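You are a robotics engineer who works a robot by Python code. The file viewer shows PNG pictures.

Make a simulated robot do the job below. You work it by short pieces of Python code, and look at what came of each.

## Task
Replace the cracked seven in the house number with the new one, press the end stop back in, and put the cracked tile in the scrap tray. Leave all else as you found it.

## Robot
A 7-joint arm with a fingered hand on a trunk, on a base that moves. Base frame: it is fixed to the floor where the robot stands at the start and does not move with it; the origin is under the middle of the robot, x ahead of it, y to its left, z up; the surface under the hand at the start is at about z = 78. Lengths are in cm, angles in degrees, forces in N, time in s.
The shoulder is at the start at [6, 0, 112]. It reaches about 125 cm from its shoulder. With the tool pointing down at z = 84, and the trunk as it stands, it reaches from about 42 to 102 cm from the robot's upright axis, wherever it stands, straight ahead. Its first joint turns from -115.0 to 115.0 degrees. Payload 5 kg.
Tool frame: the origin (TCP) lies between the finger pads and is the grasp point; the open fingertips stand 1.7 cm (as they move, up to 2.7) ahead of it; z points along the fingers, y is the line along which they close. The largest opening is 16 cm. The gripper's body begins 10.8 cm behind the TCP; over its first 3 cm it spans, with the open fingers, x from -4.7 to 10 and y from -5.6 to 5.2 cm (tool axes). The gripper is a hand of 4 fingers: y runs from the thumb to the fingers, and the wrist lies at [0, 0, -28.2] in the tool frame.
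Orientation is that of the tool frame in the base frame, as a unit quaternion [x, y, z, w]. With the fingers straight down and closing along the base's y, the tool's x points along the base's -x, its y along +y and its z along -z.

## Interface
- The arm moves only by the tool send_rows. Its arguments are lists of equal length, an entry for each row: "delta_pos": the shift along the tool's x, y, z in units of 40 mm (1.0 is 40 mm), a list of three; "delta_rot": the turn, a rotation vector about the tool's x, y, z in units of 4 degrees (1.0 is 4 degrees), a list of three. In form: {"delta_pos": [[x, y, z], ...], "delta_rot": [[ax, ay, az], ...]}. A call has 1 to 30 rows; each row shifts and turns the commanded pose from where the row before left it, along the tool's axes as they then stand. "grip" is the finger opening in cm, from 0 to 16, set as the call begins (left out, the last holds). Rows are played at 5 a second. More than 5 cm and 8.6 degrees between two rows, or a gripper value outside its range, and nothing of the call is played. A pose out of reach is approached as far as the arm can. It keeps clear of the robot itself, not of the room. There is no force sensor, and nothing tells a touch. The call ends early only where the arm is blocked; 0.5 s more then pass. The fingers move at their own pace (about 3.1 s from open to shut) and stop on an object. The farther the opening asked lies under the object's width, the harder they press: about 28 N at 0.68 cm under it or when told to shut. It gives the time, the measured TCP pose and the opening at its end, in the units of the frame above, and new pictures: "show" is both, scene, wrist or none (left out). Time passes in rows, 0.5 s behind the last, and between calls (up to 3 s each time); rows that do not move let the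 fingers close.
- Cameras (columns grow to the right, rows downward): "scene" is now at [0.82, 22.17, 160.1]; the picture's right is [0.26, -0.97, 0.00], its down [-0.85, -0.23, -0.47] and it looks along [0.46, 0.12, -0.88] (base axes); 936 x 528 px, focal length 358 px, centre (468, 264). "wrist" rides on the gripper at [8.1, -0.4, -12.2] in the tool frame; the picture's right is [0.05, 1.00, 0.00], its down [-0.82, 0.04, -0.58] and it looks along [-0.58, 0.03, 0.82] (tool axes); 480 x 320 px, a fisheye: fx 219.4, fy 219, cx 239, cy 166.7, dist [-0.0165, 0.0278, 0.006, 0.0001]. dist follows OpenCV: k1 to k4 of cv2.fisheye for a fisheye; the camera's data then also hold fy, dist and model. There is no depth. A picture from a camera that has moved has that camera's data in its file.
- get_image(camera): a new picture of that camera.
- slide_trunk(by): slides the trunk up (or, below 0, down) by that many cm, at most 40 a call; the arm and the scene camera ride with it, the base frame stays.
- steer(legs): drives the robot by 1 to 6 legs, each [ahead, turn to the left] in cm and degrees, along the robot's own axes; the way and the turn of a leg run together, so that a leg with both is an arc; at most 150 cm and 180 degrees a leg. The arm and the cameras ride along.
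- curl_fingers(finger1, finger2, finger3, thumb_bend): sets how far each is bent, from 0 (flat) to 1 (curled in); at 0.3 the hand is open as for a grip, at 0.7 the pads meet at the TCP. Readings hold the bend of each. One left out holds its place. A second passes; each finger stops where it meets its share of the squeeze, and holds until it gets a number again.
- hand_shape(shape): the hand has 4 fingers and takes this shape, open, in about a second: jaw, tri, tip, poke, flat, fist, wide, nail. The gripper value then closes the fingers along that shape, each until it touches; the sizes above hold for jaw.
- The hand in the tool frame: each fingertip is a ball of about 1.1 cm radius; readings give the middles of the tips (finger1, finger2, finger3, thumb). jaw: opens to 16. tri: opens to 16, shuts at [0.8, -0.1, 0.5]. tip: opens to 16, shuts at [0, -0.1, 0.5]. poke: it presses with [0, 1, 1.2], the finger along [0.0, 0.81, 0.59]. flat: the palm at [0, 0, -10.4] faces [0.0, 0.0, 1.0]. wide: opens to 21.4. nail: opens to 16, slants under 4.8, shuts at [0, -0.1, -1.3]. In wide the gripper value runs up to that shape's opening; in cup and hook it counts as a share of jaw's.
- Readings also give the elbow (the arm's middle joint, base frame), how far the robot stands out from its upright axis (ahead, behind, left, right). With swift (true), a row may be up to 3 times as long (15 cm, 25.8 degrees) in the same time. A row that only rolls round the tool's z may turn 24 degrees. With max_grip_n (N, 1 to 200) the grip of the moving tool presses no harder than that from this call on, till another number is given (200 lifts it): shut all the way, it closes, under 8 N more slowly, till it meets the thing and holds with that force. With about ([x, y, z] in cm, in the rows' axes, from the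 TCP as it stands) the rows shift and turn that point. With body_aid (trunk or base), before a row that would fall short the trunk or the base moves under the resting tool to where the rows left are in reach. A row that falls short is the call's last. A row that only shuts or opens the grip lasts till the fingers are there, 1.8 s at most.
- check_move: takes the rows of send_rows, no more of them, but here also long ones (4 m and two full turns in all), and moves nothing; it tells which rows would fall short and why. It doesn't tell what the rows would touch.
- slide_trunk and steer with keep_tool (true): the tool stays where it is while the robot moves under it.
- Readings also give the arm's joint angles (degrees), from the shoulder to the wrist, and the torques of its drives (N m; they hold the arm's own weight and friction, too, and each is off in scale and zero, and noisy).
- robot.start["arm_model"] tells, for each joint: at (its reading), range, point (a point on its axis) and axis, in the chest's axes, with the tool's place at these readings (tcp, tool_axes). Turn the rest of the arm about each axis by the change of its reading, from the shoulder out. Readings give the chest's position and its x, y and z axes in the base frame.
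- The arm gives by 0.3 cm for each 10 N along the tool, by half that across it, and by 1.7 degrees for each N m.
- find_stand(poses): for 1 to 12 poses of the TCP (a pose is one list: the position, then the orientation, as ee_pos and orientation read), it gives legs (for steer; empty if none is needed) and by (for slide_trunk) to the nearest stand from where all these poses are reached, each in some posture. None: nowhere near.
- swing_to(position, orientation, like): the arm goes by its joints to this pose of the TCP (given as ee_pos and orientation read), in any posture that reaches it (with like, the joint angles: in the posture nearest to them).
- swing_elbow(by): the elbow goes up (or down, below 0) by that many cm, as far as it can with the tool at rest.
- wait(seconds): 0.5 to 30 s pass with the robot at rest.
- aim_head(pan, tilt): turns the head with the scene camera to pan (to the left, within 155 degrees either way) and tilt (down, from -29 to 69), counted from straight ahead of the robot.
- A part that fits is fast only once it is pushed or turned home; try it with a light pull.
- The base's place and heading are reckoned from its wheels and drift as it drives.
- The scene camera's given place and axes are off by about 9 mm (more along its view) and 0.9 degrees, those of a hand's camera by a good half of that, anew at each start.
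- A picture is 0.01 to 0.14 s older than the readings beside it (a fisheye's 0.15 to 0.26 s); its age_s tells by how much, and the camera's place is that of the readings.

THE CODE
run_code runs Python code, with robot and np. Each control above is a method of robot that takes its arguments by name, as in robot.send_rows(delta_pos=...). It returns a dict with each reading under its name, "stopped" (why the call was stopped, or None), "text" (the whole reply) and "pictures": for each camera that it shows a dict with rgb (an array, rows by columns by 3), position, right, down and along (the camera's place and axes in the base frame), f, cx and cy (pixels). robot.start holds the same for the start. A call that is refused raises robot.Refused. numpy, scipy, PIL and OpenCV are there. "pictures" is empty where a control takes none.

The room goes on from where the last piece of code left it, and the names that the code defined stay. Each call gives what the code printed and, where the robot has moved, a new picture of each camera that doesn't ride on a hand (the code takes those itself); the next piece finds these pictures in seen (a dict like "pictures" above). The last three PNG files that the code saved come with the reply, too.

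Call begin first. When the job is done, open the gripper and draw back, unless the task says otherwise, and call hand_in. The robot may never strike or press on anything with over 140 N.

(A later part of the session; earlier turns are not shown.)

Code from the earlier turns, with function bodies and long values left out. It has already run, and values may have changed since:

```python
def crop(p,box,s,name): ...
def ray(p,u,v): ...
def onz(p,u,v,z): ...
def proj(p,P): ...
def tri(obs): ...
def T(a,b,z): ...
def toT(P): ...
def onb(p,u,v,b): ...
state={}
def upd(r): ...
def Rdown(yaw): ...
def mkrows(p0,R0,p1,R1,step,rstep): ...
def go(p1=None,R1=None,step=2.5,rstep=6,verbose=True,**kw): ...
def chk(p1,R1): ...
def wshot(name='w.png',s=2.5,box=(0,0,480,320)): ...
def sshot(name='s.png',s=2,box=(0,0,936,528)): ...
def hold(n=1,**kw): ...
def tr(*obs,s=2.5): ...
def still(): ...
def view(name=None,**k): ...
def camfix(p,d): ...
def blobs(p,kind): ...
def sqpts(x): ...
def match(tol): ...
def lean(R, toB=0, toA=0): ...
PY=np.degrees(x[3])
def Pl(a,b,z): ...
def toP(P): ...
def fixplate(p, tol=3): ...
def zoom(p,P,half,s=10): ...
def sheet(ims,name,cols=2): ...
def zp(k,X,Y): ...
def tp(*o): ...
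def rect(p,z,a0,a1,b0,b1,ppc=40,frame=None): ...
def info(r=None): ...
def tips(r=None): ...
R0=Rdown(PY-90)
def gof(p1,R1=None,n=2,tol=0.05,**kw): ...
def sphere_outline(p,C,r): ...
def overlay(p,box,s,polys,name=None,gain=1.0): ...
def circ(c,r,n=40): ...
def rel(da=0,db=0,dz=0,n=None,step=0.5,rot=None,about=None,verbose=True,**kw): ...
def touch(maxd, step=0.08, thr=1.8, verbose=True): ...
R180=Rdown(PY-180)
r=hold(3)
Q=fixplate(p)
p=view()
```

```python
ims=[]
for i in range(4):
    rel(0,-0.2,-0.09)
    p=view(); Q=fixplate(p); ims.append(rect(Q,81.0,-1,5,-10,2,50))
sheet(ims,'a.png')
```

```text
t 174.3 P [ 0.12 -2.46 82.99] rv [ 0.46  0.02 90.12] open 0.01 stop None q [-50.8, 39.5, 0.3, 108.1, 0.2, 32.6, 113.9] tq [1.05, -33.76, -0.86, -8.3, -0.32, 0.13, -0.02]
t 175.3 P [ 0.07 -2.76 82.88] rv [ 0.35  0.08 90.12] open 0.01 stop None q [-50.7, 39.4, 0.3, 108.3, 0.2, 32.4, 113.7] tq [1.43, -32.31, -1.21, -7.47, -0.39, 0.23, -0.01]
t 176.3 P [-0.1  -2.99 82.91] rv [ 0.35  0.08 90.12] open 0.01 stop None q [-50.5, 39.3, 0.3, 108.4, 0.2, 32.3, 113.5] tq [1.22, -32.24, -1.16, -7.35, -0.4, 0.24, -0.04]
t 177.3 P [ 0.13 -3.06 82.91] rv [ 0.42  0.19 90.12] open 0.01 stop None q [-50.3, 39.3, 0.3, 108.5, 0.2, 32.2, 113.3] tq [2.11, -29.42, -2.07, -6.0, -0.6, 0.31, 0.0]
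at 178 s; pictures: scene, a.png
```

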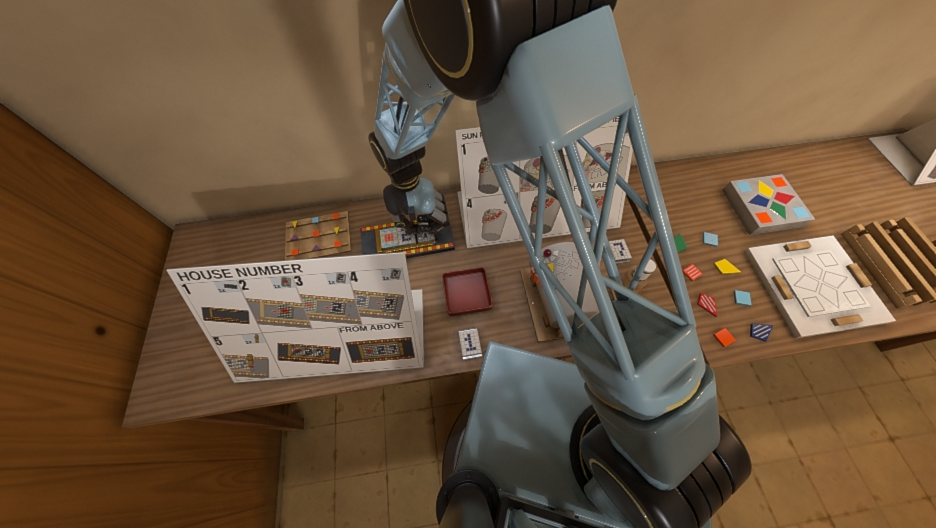

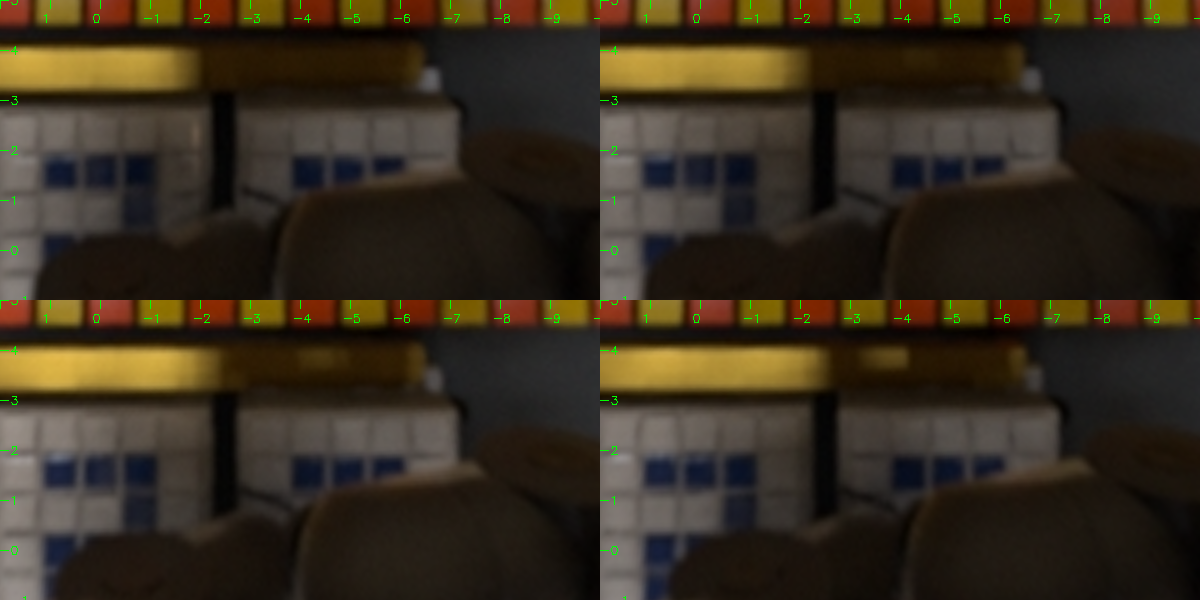

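```python
rel(0,0,0.75)
def probe(b,z0=83.25,maxd=0.9):
    rel(0,b-toP(state['p'])[1],0,verbose=False)
    rel(0,0,z0-state['p'][2],verbose=False)
    base=[]; moved=0; zs_=[]
    r=state['r']; base.append(r['joint torques'][1]+r['joint torques'][3])
    while moved<maxd:
        r=rel(0,0,-0.08,verbose=False); moved+=0.08
        f=r['joint torques'][1]+r['joint torques'][3]; zs_.append(state['p'][2])
        if f>-44.8: break
    print(b,toP(state['p']),np.array(zs_),r['joint torques'])
    rel(0,0,0.2+z0-state['p'][2],verbose=False)
for b in (-3.6,-2.7,-2.1,-1.8,-1.5,-1.2,-0.6):
    probe(b)
info()
```

```text
t 178.7 P [-0.02 -3.29 83.17] rv [ 0.43 -0.27 90.01] open 0.01 stop None q [-50.3, 38.9, 0.2, 108.6, 0.2, 32.7, 113.3] tq [0.25, -36.39, 0.16, -10.3, -0.06, 0.14, -0.04]
-3.6 [-0.04 -3.67 83.02] [83.19 83.09 83.11 83.07 83.04 83.02] [0.43, -35.02, -0.65, -9.56, -0.28, 0.05, 0.0]
-2.7 [-0.03 -2.61 82.96] [83.06 83.08 83.   82.98 82.94 82.96] [-0.44, -34.6, -0.58, -8.2, -0.23, 0.37, 0.04]
-2.1 [ 0.03 -2.14 82.64] [83.08 83.11 82.93 82.94 82.8  82.79 82.64 82.63 82.64] [-1.06, -33.52, 0.29, -7.65, 0.02, 0.18, 0.03]
-1.8 [ 0.02 -1.61 82.91] [83.28 83.1  83.07 83.06 82.95 82.95 82.91] [0.46, -34.18, -0.82, -8.74, -0.32, 0.18, -0.03]
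-1.5 [-0.14 -1.51 82.93] [83.21 83.18 83.11 82.98 82.99 82.95 82.93] [1.24, -34.09, -0.91, -8.35, -0.3, 0.21, -0.04]
-1.2 [-0.14 -1.21 82.97] [83.09 83.1  83.04 82.97] [-0.24, -35.81, -0.3, -8.98, -0.18, 0.14, 0.04]
-0.6 [ 0.02 -0.5  82.97] [83.06 83.08 83.05 83.04 82.97] [0.16, -34.9, -0.99, -9.58, -0.33, 0.01, 0.04]
t 212.3 P [ 0.08 -0.63 83.22] rv [ 0.33 -0.2  90.01] open 0.01 stop None q [-52.5, 39.8, 0.3, 106.8, 0.2, 33.7, 115.5] tq [0.23, -37.4, 0.11, -10.43, -0.11, 0.06, -0.06]
at 212 s; pictures: scene
```

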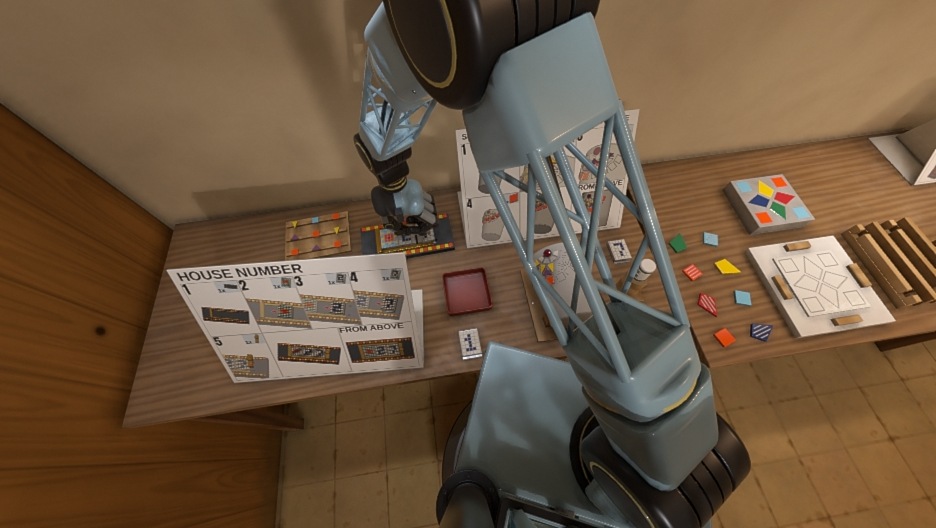

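```python
rel(0,-2.08-toP(state['p'])[1],0)
rel(0,0,-0.3); 
for i in range(5):
    if state['p'][2]<82.72: break
    rel(0,0,-0.08)
ims=[]
for i in range(4):
    rel(0,-0.2,0)
    p=view(); Q=fixplate(p); ims.append(rect(Q,81.0,-1,5,-10,2,50))
sheet(ims,'a.png')
```

```text
t 213.2 P [-0.12 -1.89 83.27] rv [ 0.39 -0.09 90.01] open 0.01 stop None q [-51.4, 39.4, 0.3, 107.7, 0.2, 33.2, 114.4] tq [-0.61, -37.15, 0.11, -10.66, -0.17, 0.09, 0.05]
t 213.6 P [-0.   -1.98 82.92] rv [ 0.33 -0.2  90.01] open 0.01 stop None q [-51.4, 39.7, 0.3, 107.7, 0.2, 32.9, 114.4] tq [0.3, -37.74, 0.06, -10.15, -0.11, -0.02, -0.05]
t 213.9 P [-0.   -1.98 82.93] rv [ 0.33 -0.2  90.01] open 0.01 stop None q [-51.4, 39.7, 0.3, 107.7, 0.2, 32.9, 114.4] tq [-0.7, -36.83, -0.05, -10.57, -0.15, -0.03, 0.05]
t 214.5 P [-0.01 -1.9  82.9 ] rv [ 0.33 -0.2  90.01] open 0.01 stop None q [-51.4, 39.8, 0.3, 107.7, 0.2, 32.8, 114.4] tq [-0.56, -36.18, 0.05, -9.61, -0.13, -0.04, 0.01]
t 215.2 P [-0.03 -1.93 82.81] rv [ 0.33 -0.2  90.01] open 0.01 stop None q [-51.4, 39.9, 0.3, 107.7, 0.2, 32.7, 114.4] tq [-0.5, -35.77, -0.04, -9.99, -0.12, -0.06, 0.01]
t 215.9 P [-0.02 -1.95 82.84] rv [ 0.33 -0.2  90.12] open 0.01 stop None q [-51.5, 39.8, 0.2, 107.7, 0.2, 32.8, 114.5] tq [-0.96, -35.39, 0.19, -9.53, -0.12, -0.17, 0.03]
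t 216.3 P [-0.02 -1.95 82.84] rv [ 0.33 -0.2  90.12] open 0.01 stop None q [-51.5, 39.8, 0.2, 107.7, 0.2, 32.7, 114.5] tq [-0.34, -33.62, 0.15, -9.34, -0.04, -0.27, -0.06]
t 217.0 P [ 0.02 -2.03 82.83] rv [ 0.33 -0.2  90.12] open 0.01 stop None q [-51.3, 39.8, 0.2, 107.8, 0.2, 32.6, 114.3] tq [-0.75, -34.12, 0.63, -8.95, -0.04, -0.09, 0.02]
t 217.9 P [ 0.   -2.28 82.78] rv [ 0.28 -0.02 90.12] open 0.01 stop None q [-51.1, 39.7, 0.2, 108.0, 0.2, 32.5, 114.1] tq [0.16, -34.19, 0.3, -8.29, -0.08, 0.01, -0.03]
t 219.0 P [ 0.04 -2.54 82.62] rv [ 0.39 -0.09 90.12] open 0.01 stop None q [-50.9, 39.7, 0.3, 108.1, 0.3, 32.4, 113.9] tq [1.09, -34.04, -0.65, -8.11, -0.27, 0.13, -0.02]
t 220.2 P [-0.06 -2.64 82.82] rv [ 0.5  -0.16 90.15] open 0.01 stop None q [-50.6, 39.5, 0.4, 108.2, 0.4, 32.3, 113.6] tq [2.5, -33.83, -2.05, -7.74, -0.6, 0.39, -0.04]
at 221 s; pictures: scene, a.png
```

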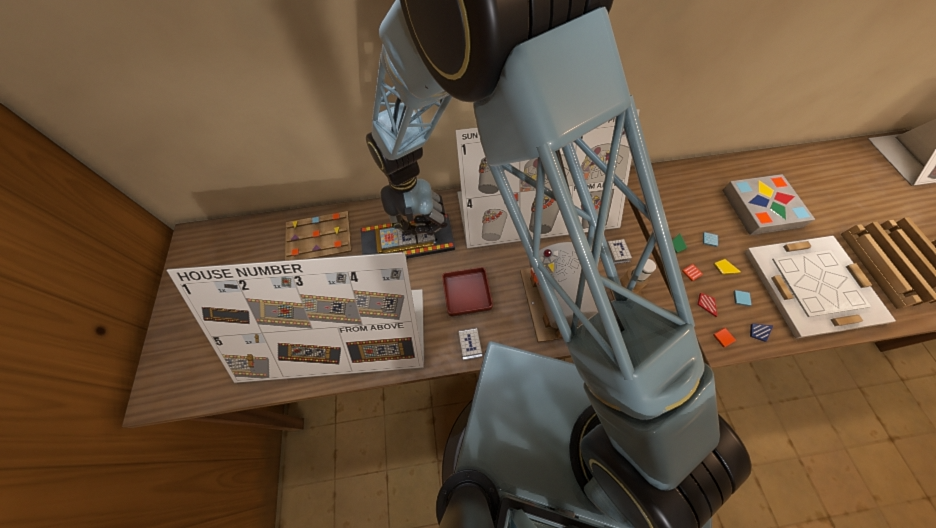

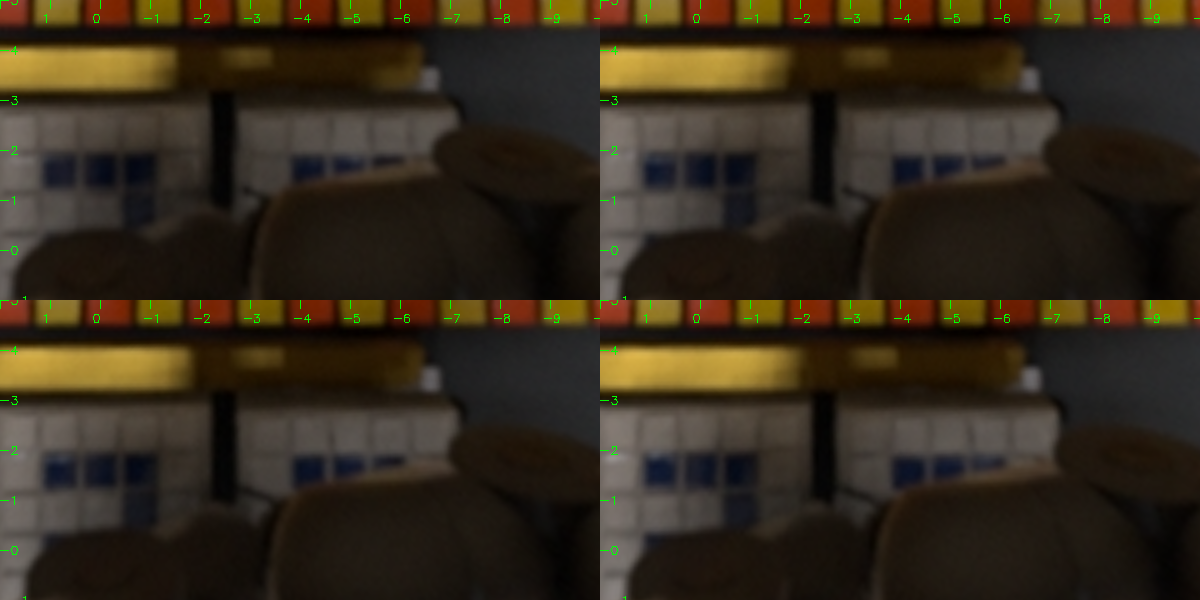

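```python
ims=[]
for i in range(4):
    r=rel(0,-0.15,0); print(r['fingertips'][3])
    p=view(); Q=fixplate(p); ims.append(rect(Q,81.0,-1,5,-10,2,50)); print(Q['dd'][:3],np.degrees(Q['dd'][3:]))
    if state['r']['joint torques'][0]>5.5: break
sheet(ims,'a.png')
```

```text
t 221.4 P [-0.01 -2.9  82.63] rv [ 0.5  -0.16 90.01] open 0.01 stop None q [-50.5, 39.7, 0.3, 108.4, 0.3, 32.2, 113.5] tq [-0.45, -36.81, -0.35, -10.5, -0.24, 0.14, 0.05]
[-0.06, 0.26, 0.26]
[-0.06 -0.09  0.13] [-0.    0.01  0.  ]
t 222.4 P [ 0.04 -3.18 82.6 ] rv [ 0.5  -0.16 90.01] open 0.01 stop None q [-50.4, 39.7, 0.3, 108.4, 0.3, 32.2, 113.4] tq [0.43, -37.21, 0.22, -9.73, -0.13, 0.05, -0.03]
[0.03, -0.03, 0.45]
[-0.07 -0.07  0.05] [0.03 0.05 0.01]
t 223.4 P [ 0.05 -3.16 82.55] rv [ 0.43 -0.27 90.01] open 0.01 stop None q [-50.4, 39.7, 0.3, 108.4, 0.3, 32.2, 113.3] tq [0.48, -37.06, 0.04, -9.67, -0.14, 0.05, -0.06]
[0.03, -0.03, 0.45]
[-0.01 -0.05  0.08] [-0.04  0.07  0.11]
t 224.5 P [ 0.16 -3.36 82.6 ] rv [ 0.5  -0.16 90.01] open 0.01 stop None q [-50.2, 39.7, 0.3, 108.6, 0.3, 32.1, 113.2] tq [0.93, -35.69, -0.68, -8.85, -0.29, 0.15, -0.03]
[0.03, -0.03, 0.45]
[-0.05  0.01  0.06] [-0.17  0.1  -0.06]
at 225 s; pictures: scene, a.png
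```

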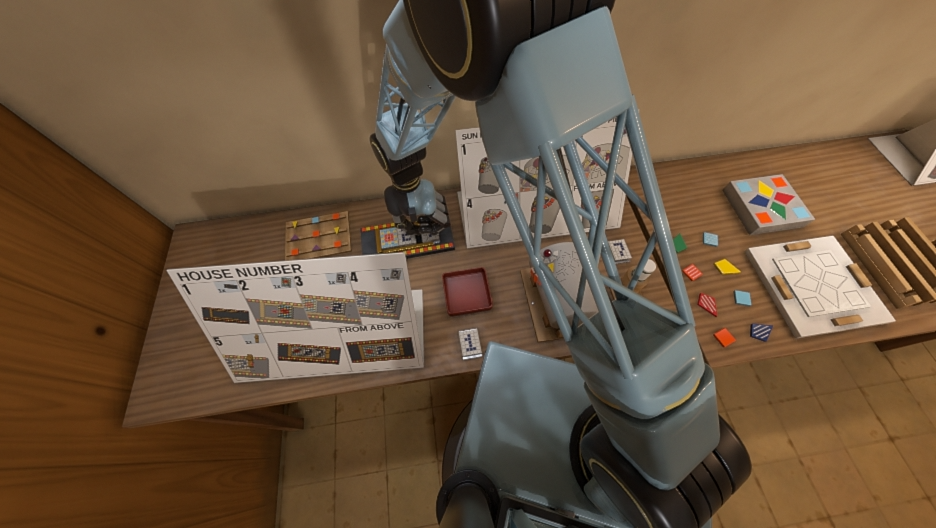

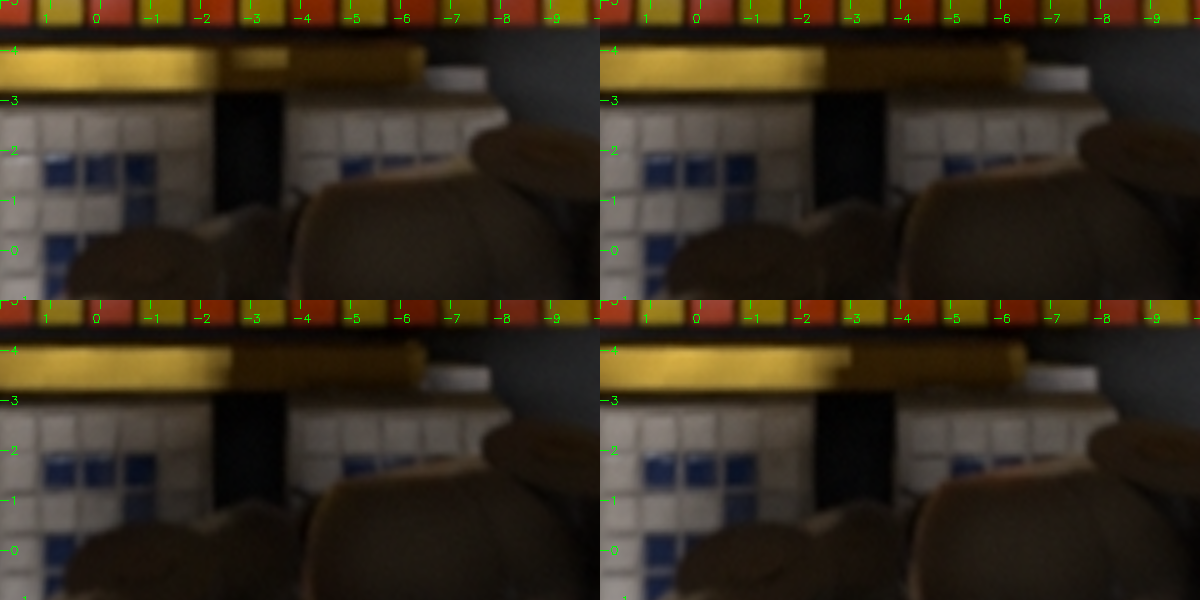

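```python
ims=[]
for i in range(4):
    r=rel(0,-0.35,-0.15,n=3)
    p=view(); Q=fixplate(p); ims.append(rect(Q,81.0,-1,5,-13,0,50)); print(Q['dd'][:3],np.degrees(Q['dd'][3:]))
    if state['r']['joint torques'][0]>4.5: break
sheet(ims,'a.png')
```

```text
t 225.8 P [ 0.12 -3.69 82.37] rv [ 0.39 -0.09 90.01] open 0.01 stop None q [-49.9, 39.6, 0.3, 108.8, 0.3, 31.8, 112.8] tq [1.56, -33.79, -1.29, -7.51, -0.41, 0.33, -0.05]
[-0.02 -0.06  0.04] [-0.07  0.04  0.05]
t 227.3 P [ 0.01 -3.86 82.58] rv [ 0.39 -0.09 90.01] open 0.01 stop None q [-49.7, 39.5, 0.3, 108.9, 0.3, 31.8, 112.6] tq [2.08, -32.25, -2.49, -6.31, -0.68, 0.58, -0.03]
[-0.07 -0.12  0.06] [ 0.01 -0.07 -0.01]
t 228.7 P [ 0.08 -4.31 82.43] rv [ 0.39 -0.09 90.01] open 0.01 stop None q [-49.5, 39.5, 0.3, 109.1, 0.3, 31.6, 112.4] tq [2.9, -30.46, -2.69, -6.24, -0.71, 0.41, -0.01]
[-0.08 -0.05  0.09] [-0.04 -0.02 -0.06]
t 230.2 P [ 0.06 -4.47 82.5 ] rv [ 0.39 -0.09 90.01] open 0.01 stop None q [-49.2, 39.5, 0.3, 109.3, 0.3, 31.5, 112.1] tq [2.65, -29.1, -3.43, -5.66, -0.86, 0.58, 0.04]
[-0.06 -0.11  0.17] [-0.03  0.    0.01]
at 231 s; pictures: scene, a.png
```

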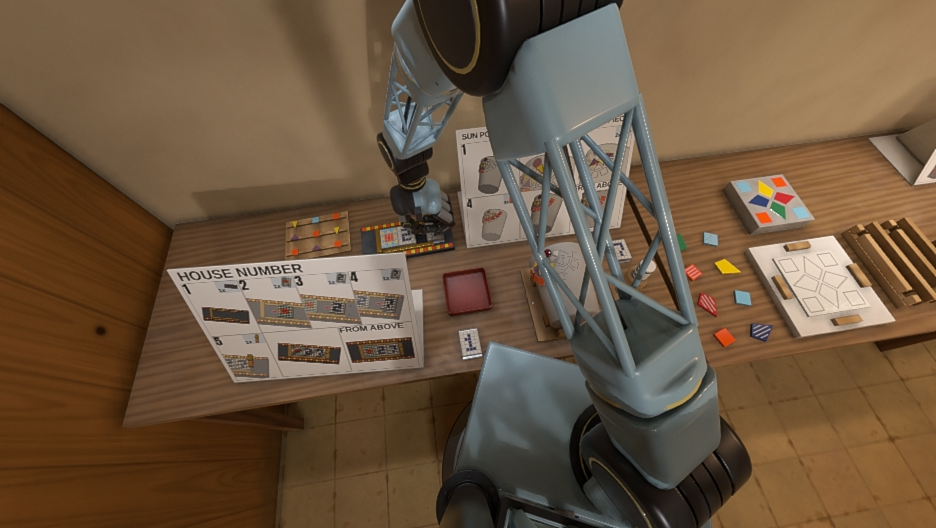

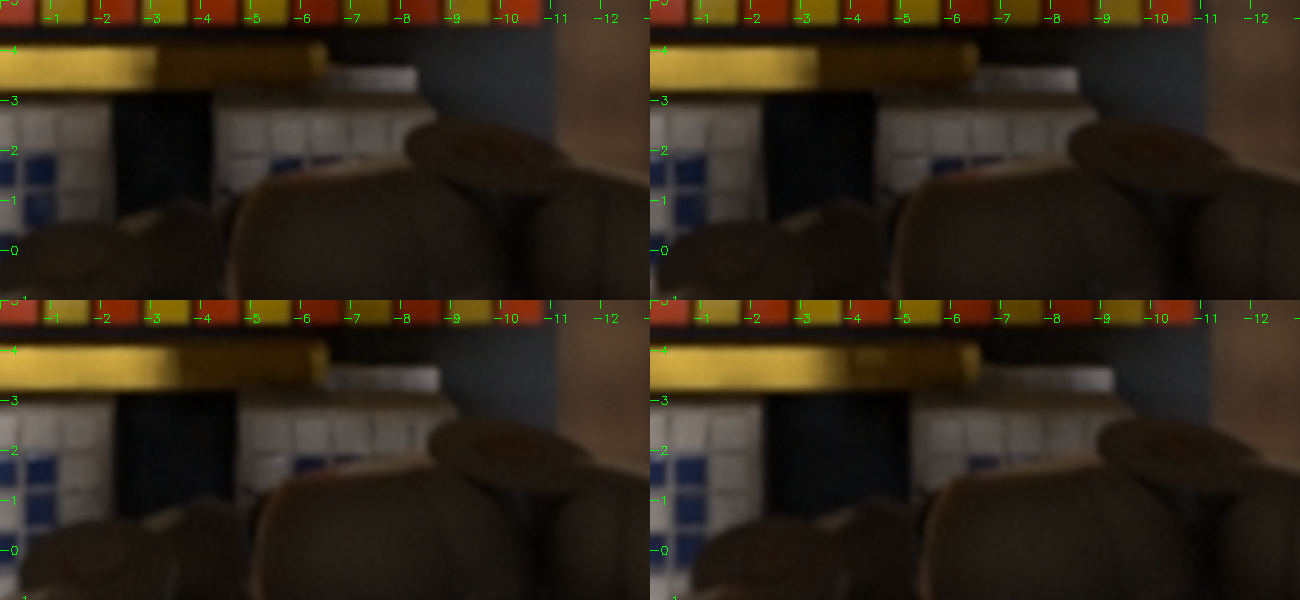

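```python
rel(0,0,0.55,n=2)
rel(0,0.55,0,n=2)
rel(0,0,82.05-state['p'][2],n=3)
ims=[]
for i in range(4):
    r=rel(0,-0.4,0,n=3)
    p=view(); Q=fixplate(p); ims.append(rect(Q,81.0,-1,5,-13,0,50)); print(Q['dd'][:3],np.degrees(Q['dd'][3:]))
    if state['r']['joint torques'][0]>4.5: break
sheet(ims,'a.png')
```

```text
t 231.5 P [ 0.11 -4.82 82.67] rv [ 0.39 -0.09 90.01] open 0.01 stop None q [-49.1, 39.2, 0.2, 109.5, 0.3, 31.6, 112.0] tq [-0.21, -33.76, -0.74, -8.14, -0.21, 0.55, 0.08]
t 232.4 P [-0.13 -4.31 82.43] rv [ 0.33 -0.2  90.12] open 0.01 stop None q [-49.6, 39.5, 0.1, 109.2, 0.4, 31.7, 112.4] tq [-0.25, -36.59, 0.0, -10.43, -0.11, -0.03, 0.02]
t 233.8 P [-0.04 -4.19 81.94] rv [ 0.33 -0.2  90.12] open 0.01 stop None q [-49.6, 39.9, 0.1, 109.0, 0.4, 31.3, 112.3] tq [-0.05, -36.11, -0.8, -9.68, -0.27, 0.04, 0.05]
t 234.9 P [ 0.01 -4.82 82.08] rv [ 0.5  -0.16 90.12] open 0.01 stop None q [-49.2, 39.7, 0.1, 109.4, 0.4, 31.2, 111.9] tq [0.38, -36.4, -0.31, -9.71, -0.15, 0.0, -0.05]
[-0.05 -0.04  0.08] [-0.01  0.11  0.11]
t 236.4 P [ 0.11 -4.96 81.96] rv [ 0.5  -0.16 90.12] open 0.01 stop None q [-48.9, 39.7, 0.1, 109.5, 0.4, 31.1, 111.6] tq [0.97, -36.91, -0.4, -9.26, -0.21, 0.0, -0.06]
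[-0.1   0.01  0.08] [-0.15  0.11  0.05]
t 237.9 P [-0.02 -5.41 81.99] rv [ 0.5  -0.16 90.12] open 0.01 stop None q [-47.9, 39.6, 1.0, 109.8, -0.7, 30.9, 112.2] tq [-0.48, -36.77, -0.03, -9.61, -0.1, 0.14, 0.03]
[-0.05 -0.16  0.11] [0.04 0.06 0.12]
t 239.3 P [ 0.02 -5.93 81.96] rv [ 0.5  -0.16 90.12] open 0.01 stop None q [-47.5, 39.5, 1.0, 110.0, -0.7, 30.8, 111.8] tq [0.24, -36.5, 0.07, -9.79, -0.16, 0.15, -0.02]
[-0.04 -0.07  0.01] [-0.04  0.08  0.09]
at 240 s; pictures: scene, a.png
```

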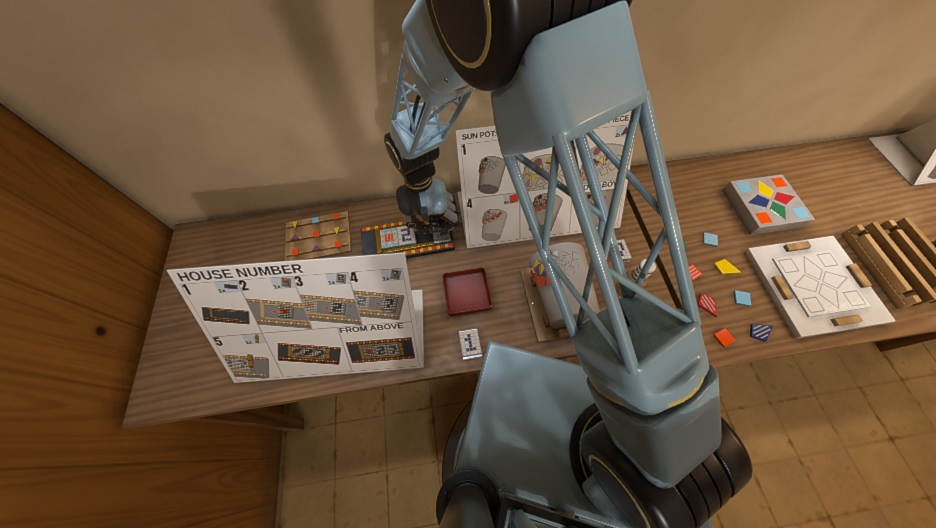

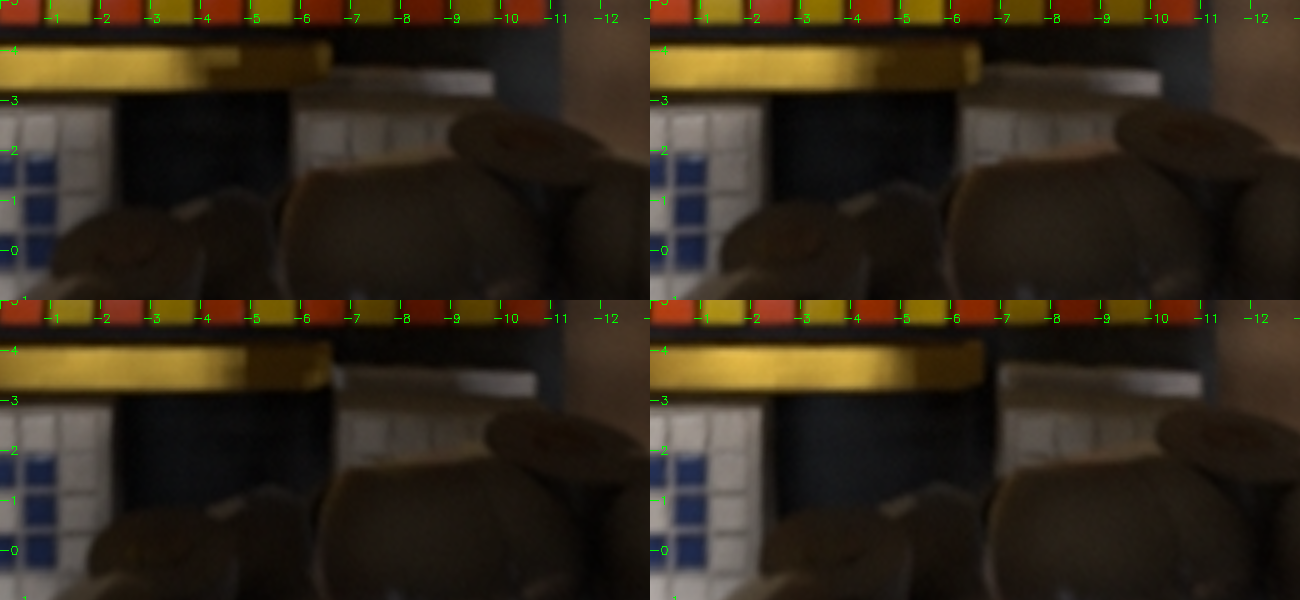

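```python
rel(0,0.8,0,n=2)
rel(0,0,3,n=4)
go(Pl(0,1,91),R180)
go(Pl(0,0,91),R0,rstep=6)
upd(robot.hand_shape(shape='tip')); hold(grip=7.4); hold(2)
gof(Pl(0,-6,87),R0)
p=view('a.png'); Q=fixplate(p); print(Q['n'],Q['dd'][:3],np.degrees(Q['dd'][3:]))
rect(Q,81.0,-6,6,-14,0,70).save('b.png'); pout=Q
```

```text
t 240.6 P [ 0.09 -5.12 82.  ] rv [ 0.33 -0.2  90.12] open 0.01 stop None q [-48.3, 39.7, 0.9, 109.6, -0.6, 31.0, 112.4] tq [-0.09, -37.02, 0.03, -9.95, -0.16, -0.05, 0.02]
t 241.8 P [ 0.1  -5.08 85.07] rv [ 0.5  -0.16 90.12] open 0.01 stop None q [-48.4, 37.0, 0.8, 109.6, -0.3, 33.7, 112.3] tq [0.25, -36.02, 0.35, -10.84, -0.09, 0.13, -0.01]
t 243.0 P [-0.11  0.92 90.95] rv [-0.04  0.17 89.65] open 0.01 stop None q [-53.9, 33.6, 0.3, 105.5, -0.3, 40.8, 116.9] tq [0.17, -36.12, 0.08, -11.82, -0.12, 0.15, -0.05]
t 246.4 P [ 0.04 -0.   90.87] rv [-0.24 -0.39  0.01] open 0.01 stop None q [-36.2, 35.4, 22.7, 105.9, -19.9, 42.5, 42.8] tq [-0.06, -35.12, 4.41, -11.79, -0.09, -0.03, 0.04]
t 252.8 P [ 0.04 -6.28 87.08] rv [-0.26  0.02  0.01] open 7.43 stop None q [-31.6, 36.4, 21.1, 110.5, -21.0, 36.5, 38.9] tq [0.01, -34.42, 4.2, -10.71, -0.06, 0.0, -0.01]
30 [-0.01 -0.05  0.05] [ 0.04  0.01 -0.13]
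at 253 s; pictures: scene, a.png, b.png
```

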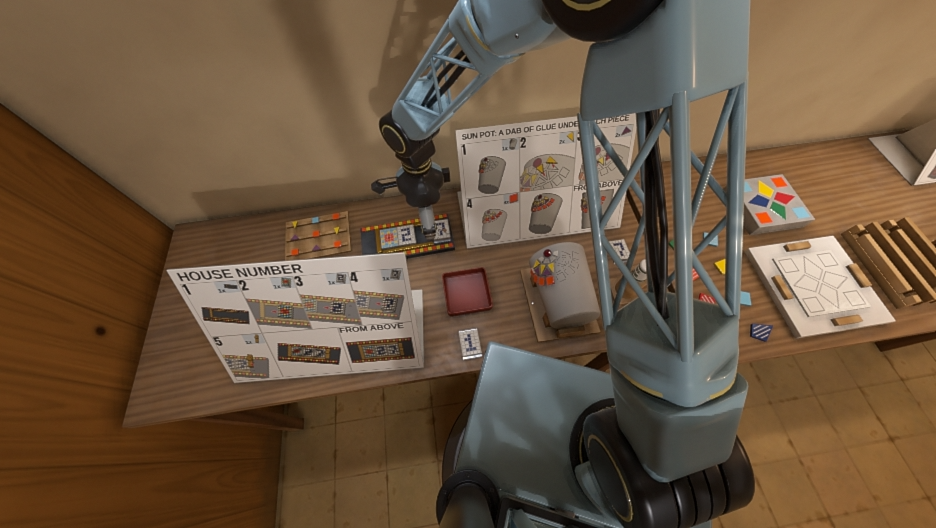

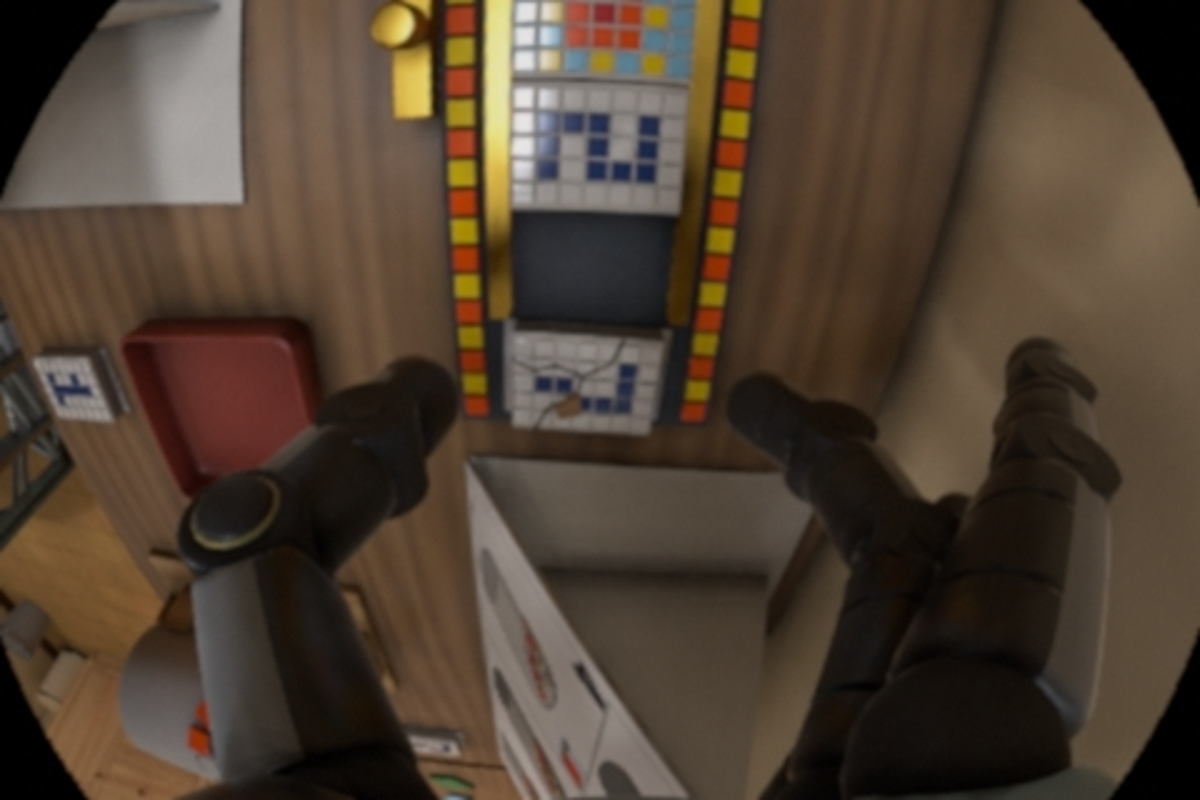

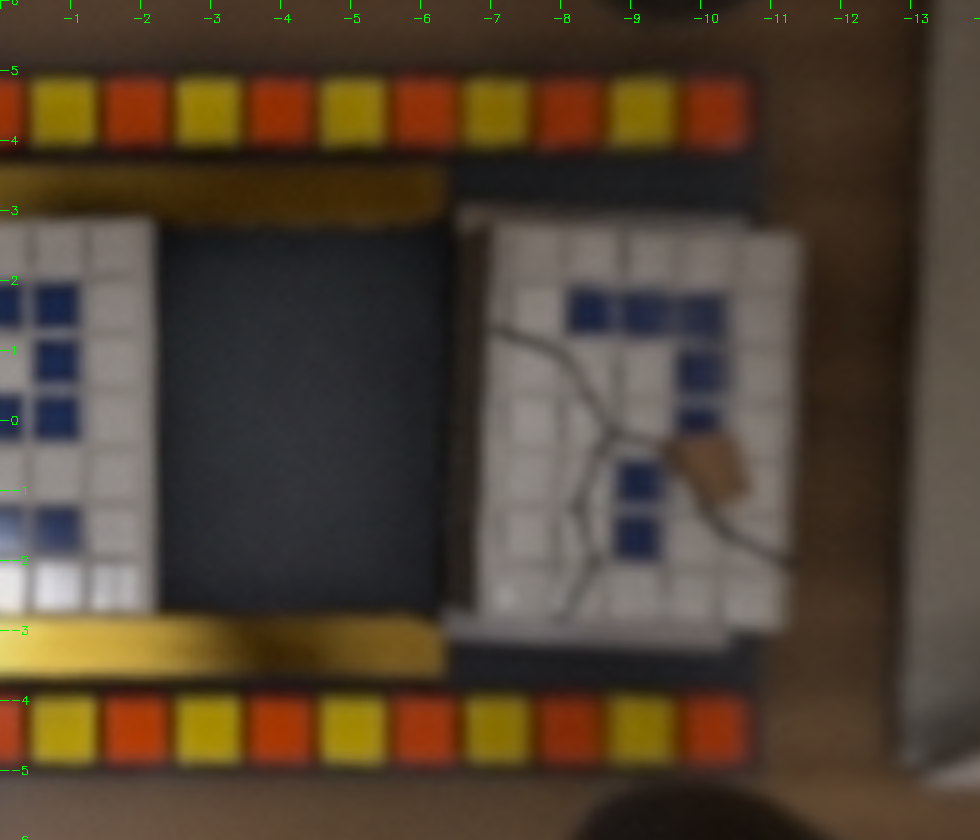

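```python
gof(Pl(-0.08,-9.1,84),Rdown(PY-90-2))
rel(0,0,82.2-state['p'][2])
h=touch(0.8,thr=1.5)
rel(0,0,0.08)
p0=view()
hold(grip=4.0,max_grip_n=8); r=hold(4); info(); print(r['fingertips'],r['bend'])
p1=view()
sheet([overlay(p0,(150,90,330,200),4,[],None,1.6),overlay(p1,(150,90,330,200),4,[],None,1.6)],'a.png')
```

```text
t 255.9 P [ 0.04 -9.22 83.86] rv [0.22 0.14 2.43] open 7.43 stop None q [-30.3, 38.4, 19.2, 112.0, -21.4, 33.3, 39.0] tq [-0.13, -35.24, 4.35, -10.08, -0.06, 0.02, -0.04]
t 257.0 P [ 0.02 -9.12 82.19] rv [0.22 0.14 2.43] open 7.43 stop None q [-31.1, 39.9, 18.3, 111.9, -22.0, 31.8, 39.6] tq [-0.49, -36.37, 3.37, -9.37, -0.21, -0.15, 0.03]
[[  0.08   0.16   0.24   0.32   0.4    0.48   0.56]
 [ 82.28  82.27  82.1   82.05  81.87  81.83  81.76]
 [-45.26 -45.39 -46.03 -44.94 -45.67 -45.93 -42.83]]
t 260.7 P [ 0.05 -9.13 81.76] rv [0.22 0.14 2.27] open 7.5 stop None q [-31.3, 40.3, 17.8, 112.1, -22.4, 31.0, 39.8] tq [-0.08, -34.61, 2.76, -8.22, -0.2, 0.2, 0.07]
t 261.3 P [ 0.06 -9.12 81.78] rv [0.22 0.14 2.27] open 7.47 stop None q [-31.3, 40.3, 17.9, 112.0, -22.3, 31.1, 39.8] tq [0.15, -34.84, 4.01, -8.64, 0.01, 0.08, -0.04]
t 264.3 P [-0.05 -9.14 81.69] rv [0.22 0.14 2.43] open 5.2 stop None q [-31.3, 40.4, 17.9, 111.9, -22.2, 31.3, 39.7] tq [-0.08, -36.05, 3.72, -9.71, -0.12, -0.04, -0.05]
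[[3.04, 9.5, 0.49], [-0.07, 3.66, 0.59], [-3.07, 9.58, 0.35], [0.05, -3.98, 0.42]] [0.27, 0.57, 0.26, 0.57]
at 265 s; pictures: scene, a.png
```

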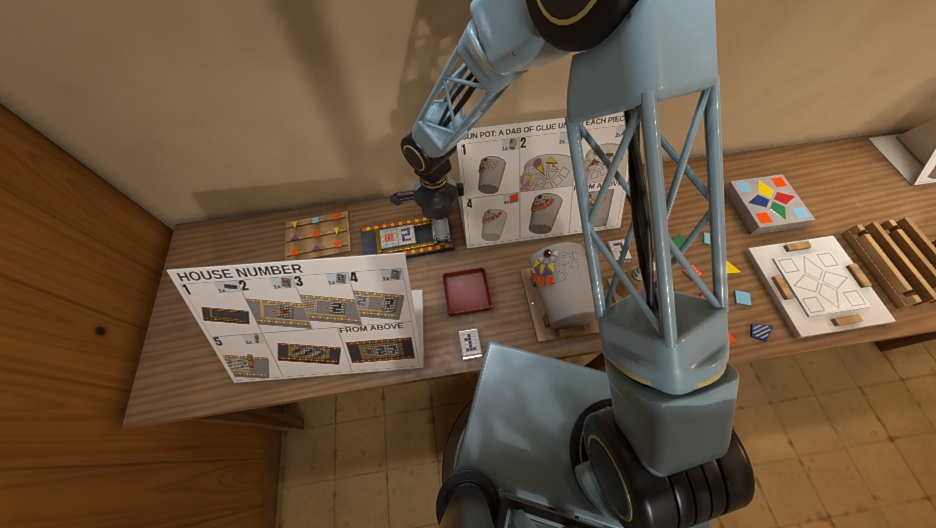

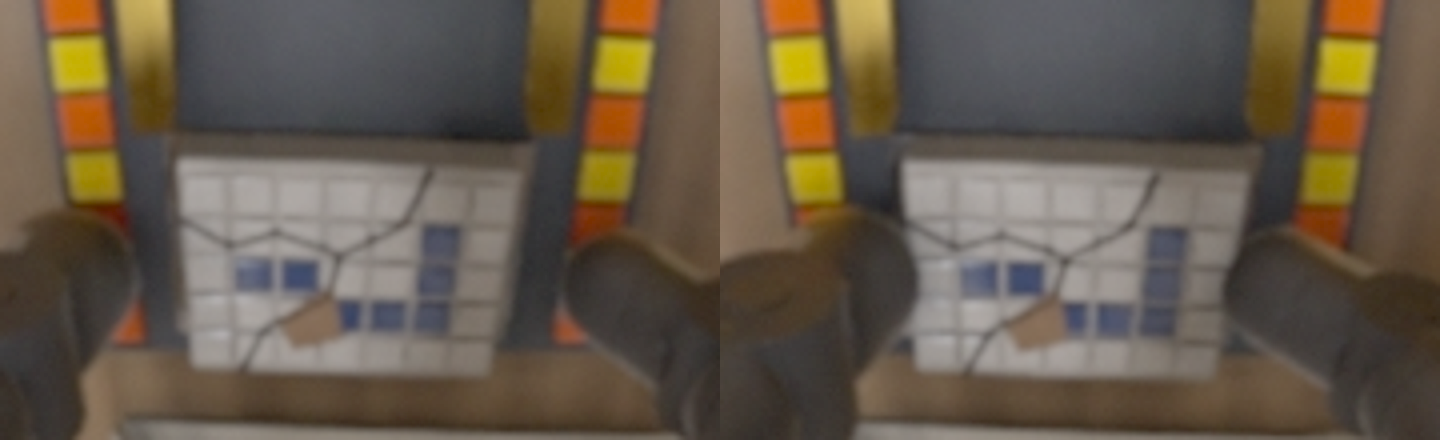

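```python
rel(0,-0.2,0.03,n=2)
rel(0,0,0.8,step=0.15)
p0=view()
rel(0,0,1.5,step=0.3)
p1=view(); pold=p1
sheet([overlay(p0,(150,90,330,200),4,[],None,1.6),overlay(p1,(150,90,330,200),4,[],None,1.6)],'a.png')
print(state['r']['fingertips'])
```

```text
t 266.0 P [ 0.02 -9.36 81.83] rv [0.22 0.14 2.43] open 5.2 stop None q [-31.1, 40.3, 18.0, 112.0, -22.2, 31.3, 39.5] tq [0.09, -36.53, 4.2, -9.77, -0.08, 0.04, -0.03]
t 267.5 P [-0.07 -9.32 82.67] rv [0.22 0.14 2.43] open 5.2 stop None q [-30.3, 39.6, 18.9, 112.1, -22.5, 32.1, 39.8] tq [0.19, -35.63, 4.13, -9.81, -0.09, 0.01, -0.04]
t 269.3 P [-0.08 -9.24 84.11] rv [0.22 0.14 2.34] open 5.2 stop None q [-29.8, 38.3, 19.6, 112.0, -21.8, 33.5, 39.1] tq [0.38, -35.35, 4.22, -9.95, -0.06, 0.02, -0.01]
[[3.07, 9.38, 0.53], [-0.07, 3.66, 0.59], [-2.93, 9.41, 0.49], [0.05, -3.98, 0.42]]
at 270 s; pictures: scene, a.png
```

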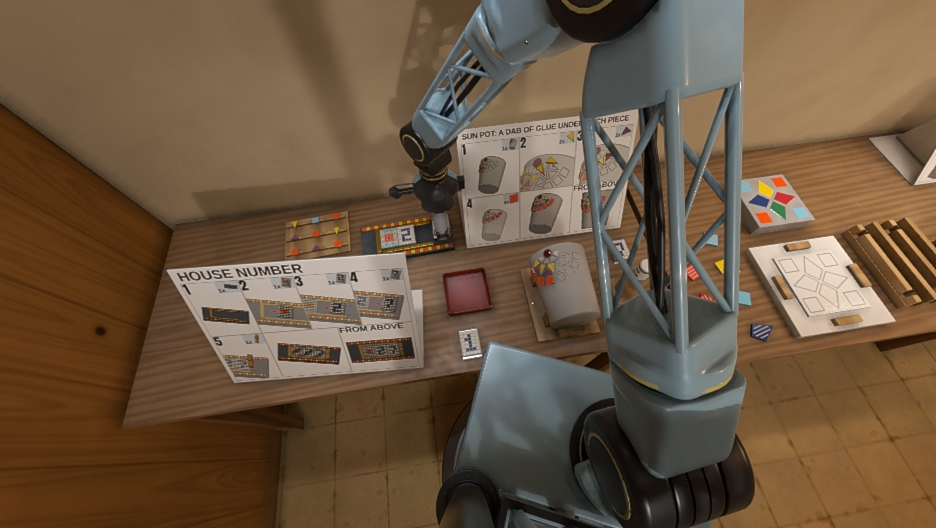

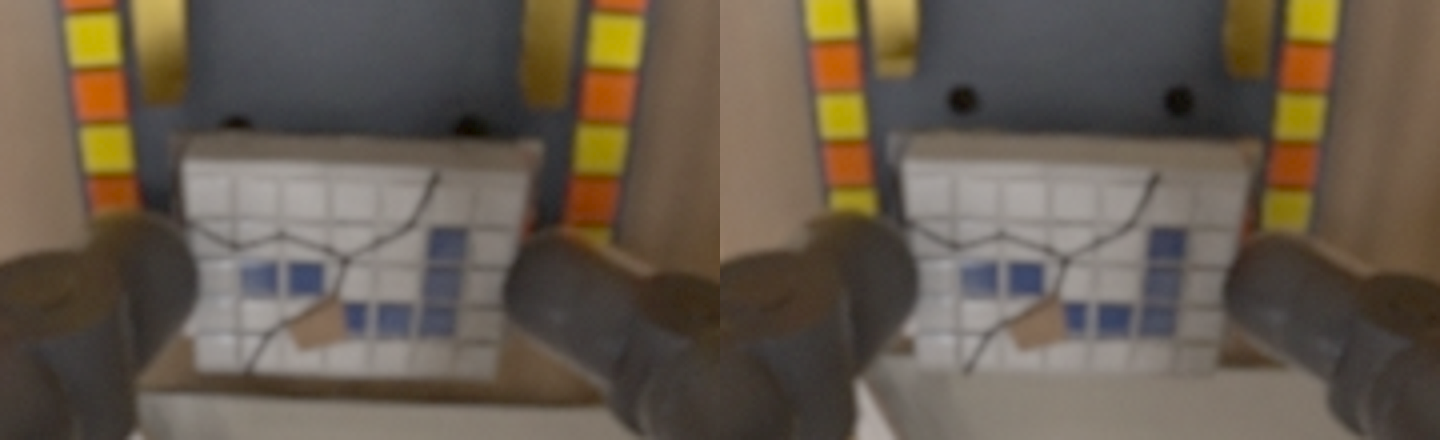

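```python
rel(0,2,3.5,step=0.8)
go(Pl(0,10.3,87.5),Rdown(PY-90-2),step=1.5)
gof(Pl(0,10.3,84.5),Rdown(PY-90-2))
p=view('a.png'); print(tips())
```

```text
t 271.4 P [-0.08 -7.21 87.65] rv [0.22 0.14 2.34] open 5.2 stop None q [-30.6, 35.6, 21.1, 111.0, -20.0, 37.2, 39.4] tq [0.69, -34.65, 4.09, -10.95, -0.09, 0.03, -0.04]
t 274.3 P [ 0.   10.08 87.48] rv [-0.08 -0.35  1.92] open 5.2 stop None q [-45.9, 42.1, 20.9, 98.1, -20.7, 43.7, 51.9] tq [0.07, -39.51, 5.11, -12.21, -0.07, -0.12, -0.05]
t 276.4 P [-0.01 10.26 84.57] rv [ 0.29 -0.18  1.92] open 5.2 stop None q [-46.4, 44.6, 20.2, 97.7, -21.1, 41.9, 52.0] tq [-0.39, -40.42, 4.4, -11.33, -0.24, -0.11, 0.04]
[[ 9.48 13.02 83.97]
 [ 3.66 10.07 83.95]
 [ 9.31  7.02 84.03]
 [-3.97 10.45 84.16]]
at 277 s; pictures: scene, a.png
```

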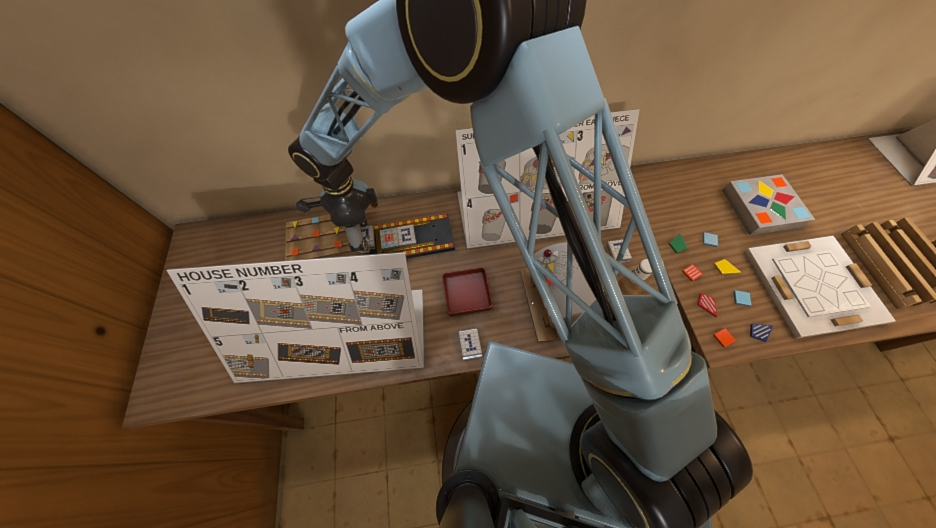

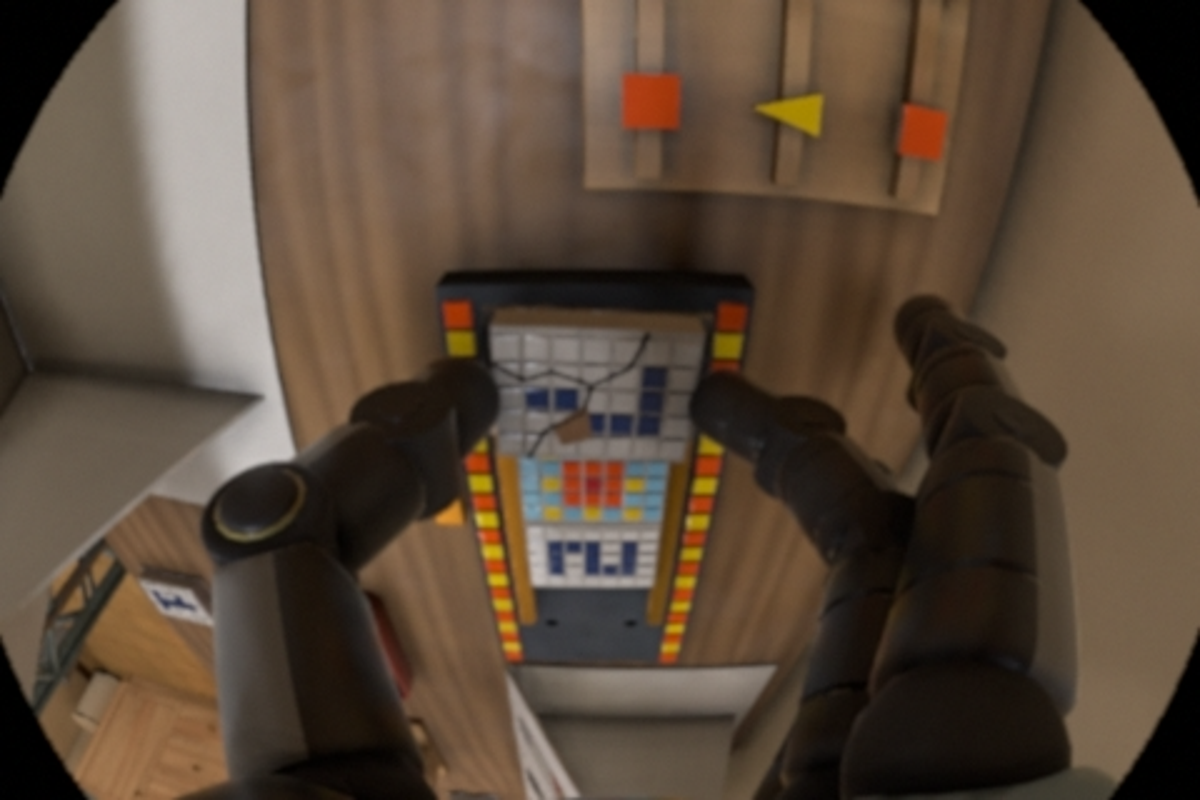

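```python
rel(0,0.15,82.15-state['p'][2],step=0.4)
h=touch(0.7,thr=1.5)
old_p=state['p'].copy(); old_R=state['R']
rel(0,0,0.08)
hold(grip=7.3); hold(2)
rel(0,0,0.4,n=3); rel(0,0,5,step=0.8)
p=view('a.png')
```

```text
t 278.9 P [-0.05 10.29 82.22] rv [ 0.29 -0.18  1.92] open 5.2 stop None q [-47.1, 46.6, 19.3, 97.5, -21.7, 40.0, 52.5] tq [-0.64, -41.02, 4.26, -11.45, -0.2, -0.07, 0.04]
[[  0.08   0.16   0.24   0.32   0.4    0.48   0.56]
 [ 82.23  82.05  82.05  81.91  81.88  81.73  81.73]
 [-52.47 -52.68 -52.59 -52.19 -52.2  -51.62 -50.44]]
t 282.7 P [-0.07 10.5  81.73] rv [ 0.29 -0.18  1.92] open 5.2 stop None q [-47.4, 46.9, 19.0, 97.6, -21.8, 39.6, 52.7] tq [-1.13, -40.23, 4.57, -10.21, -0.11, -0.05, 0.03]
t 283.2 P [-0.09 10.42 81.76] rv [ 0.29 -0.18  1.92] open 5.2 stop None q [-47.3, 46.8, 19.0, 97.7, -21.8, 39.6, 52.6] tq [0.24, -40.6, 4.79, -11.0, -0.06, -0.1, -0.02]
t 286.9 P [-0.04 10.38 82.1 ] rv [ 0.29 -0.18  1.92] open 7.23 stop None q [-47.2, 46.5, 19.2, 97.7, -21.6, 39.9, 52.5] tq [0.17, -40.78, 4.51, -11.06, -0.14, -0.09, -0.04]
t 288.8 P [-0.07 10.38 87.11] rv [ 0.29 -0.18  1.92] open 7.23 stop None q [-46.3, 42.6, 20.5, 97.7, -19.9, 43.7, 51.2] tq [-0.32, -39.04, 4.77, -12.19, -0.09, 0.06, -0.03]
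at 289 s; pictures: scene, a.png
```

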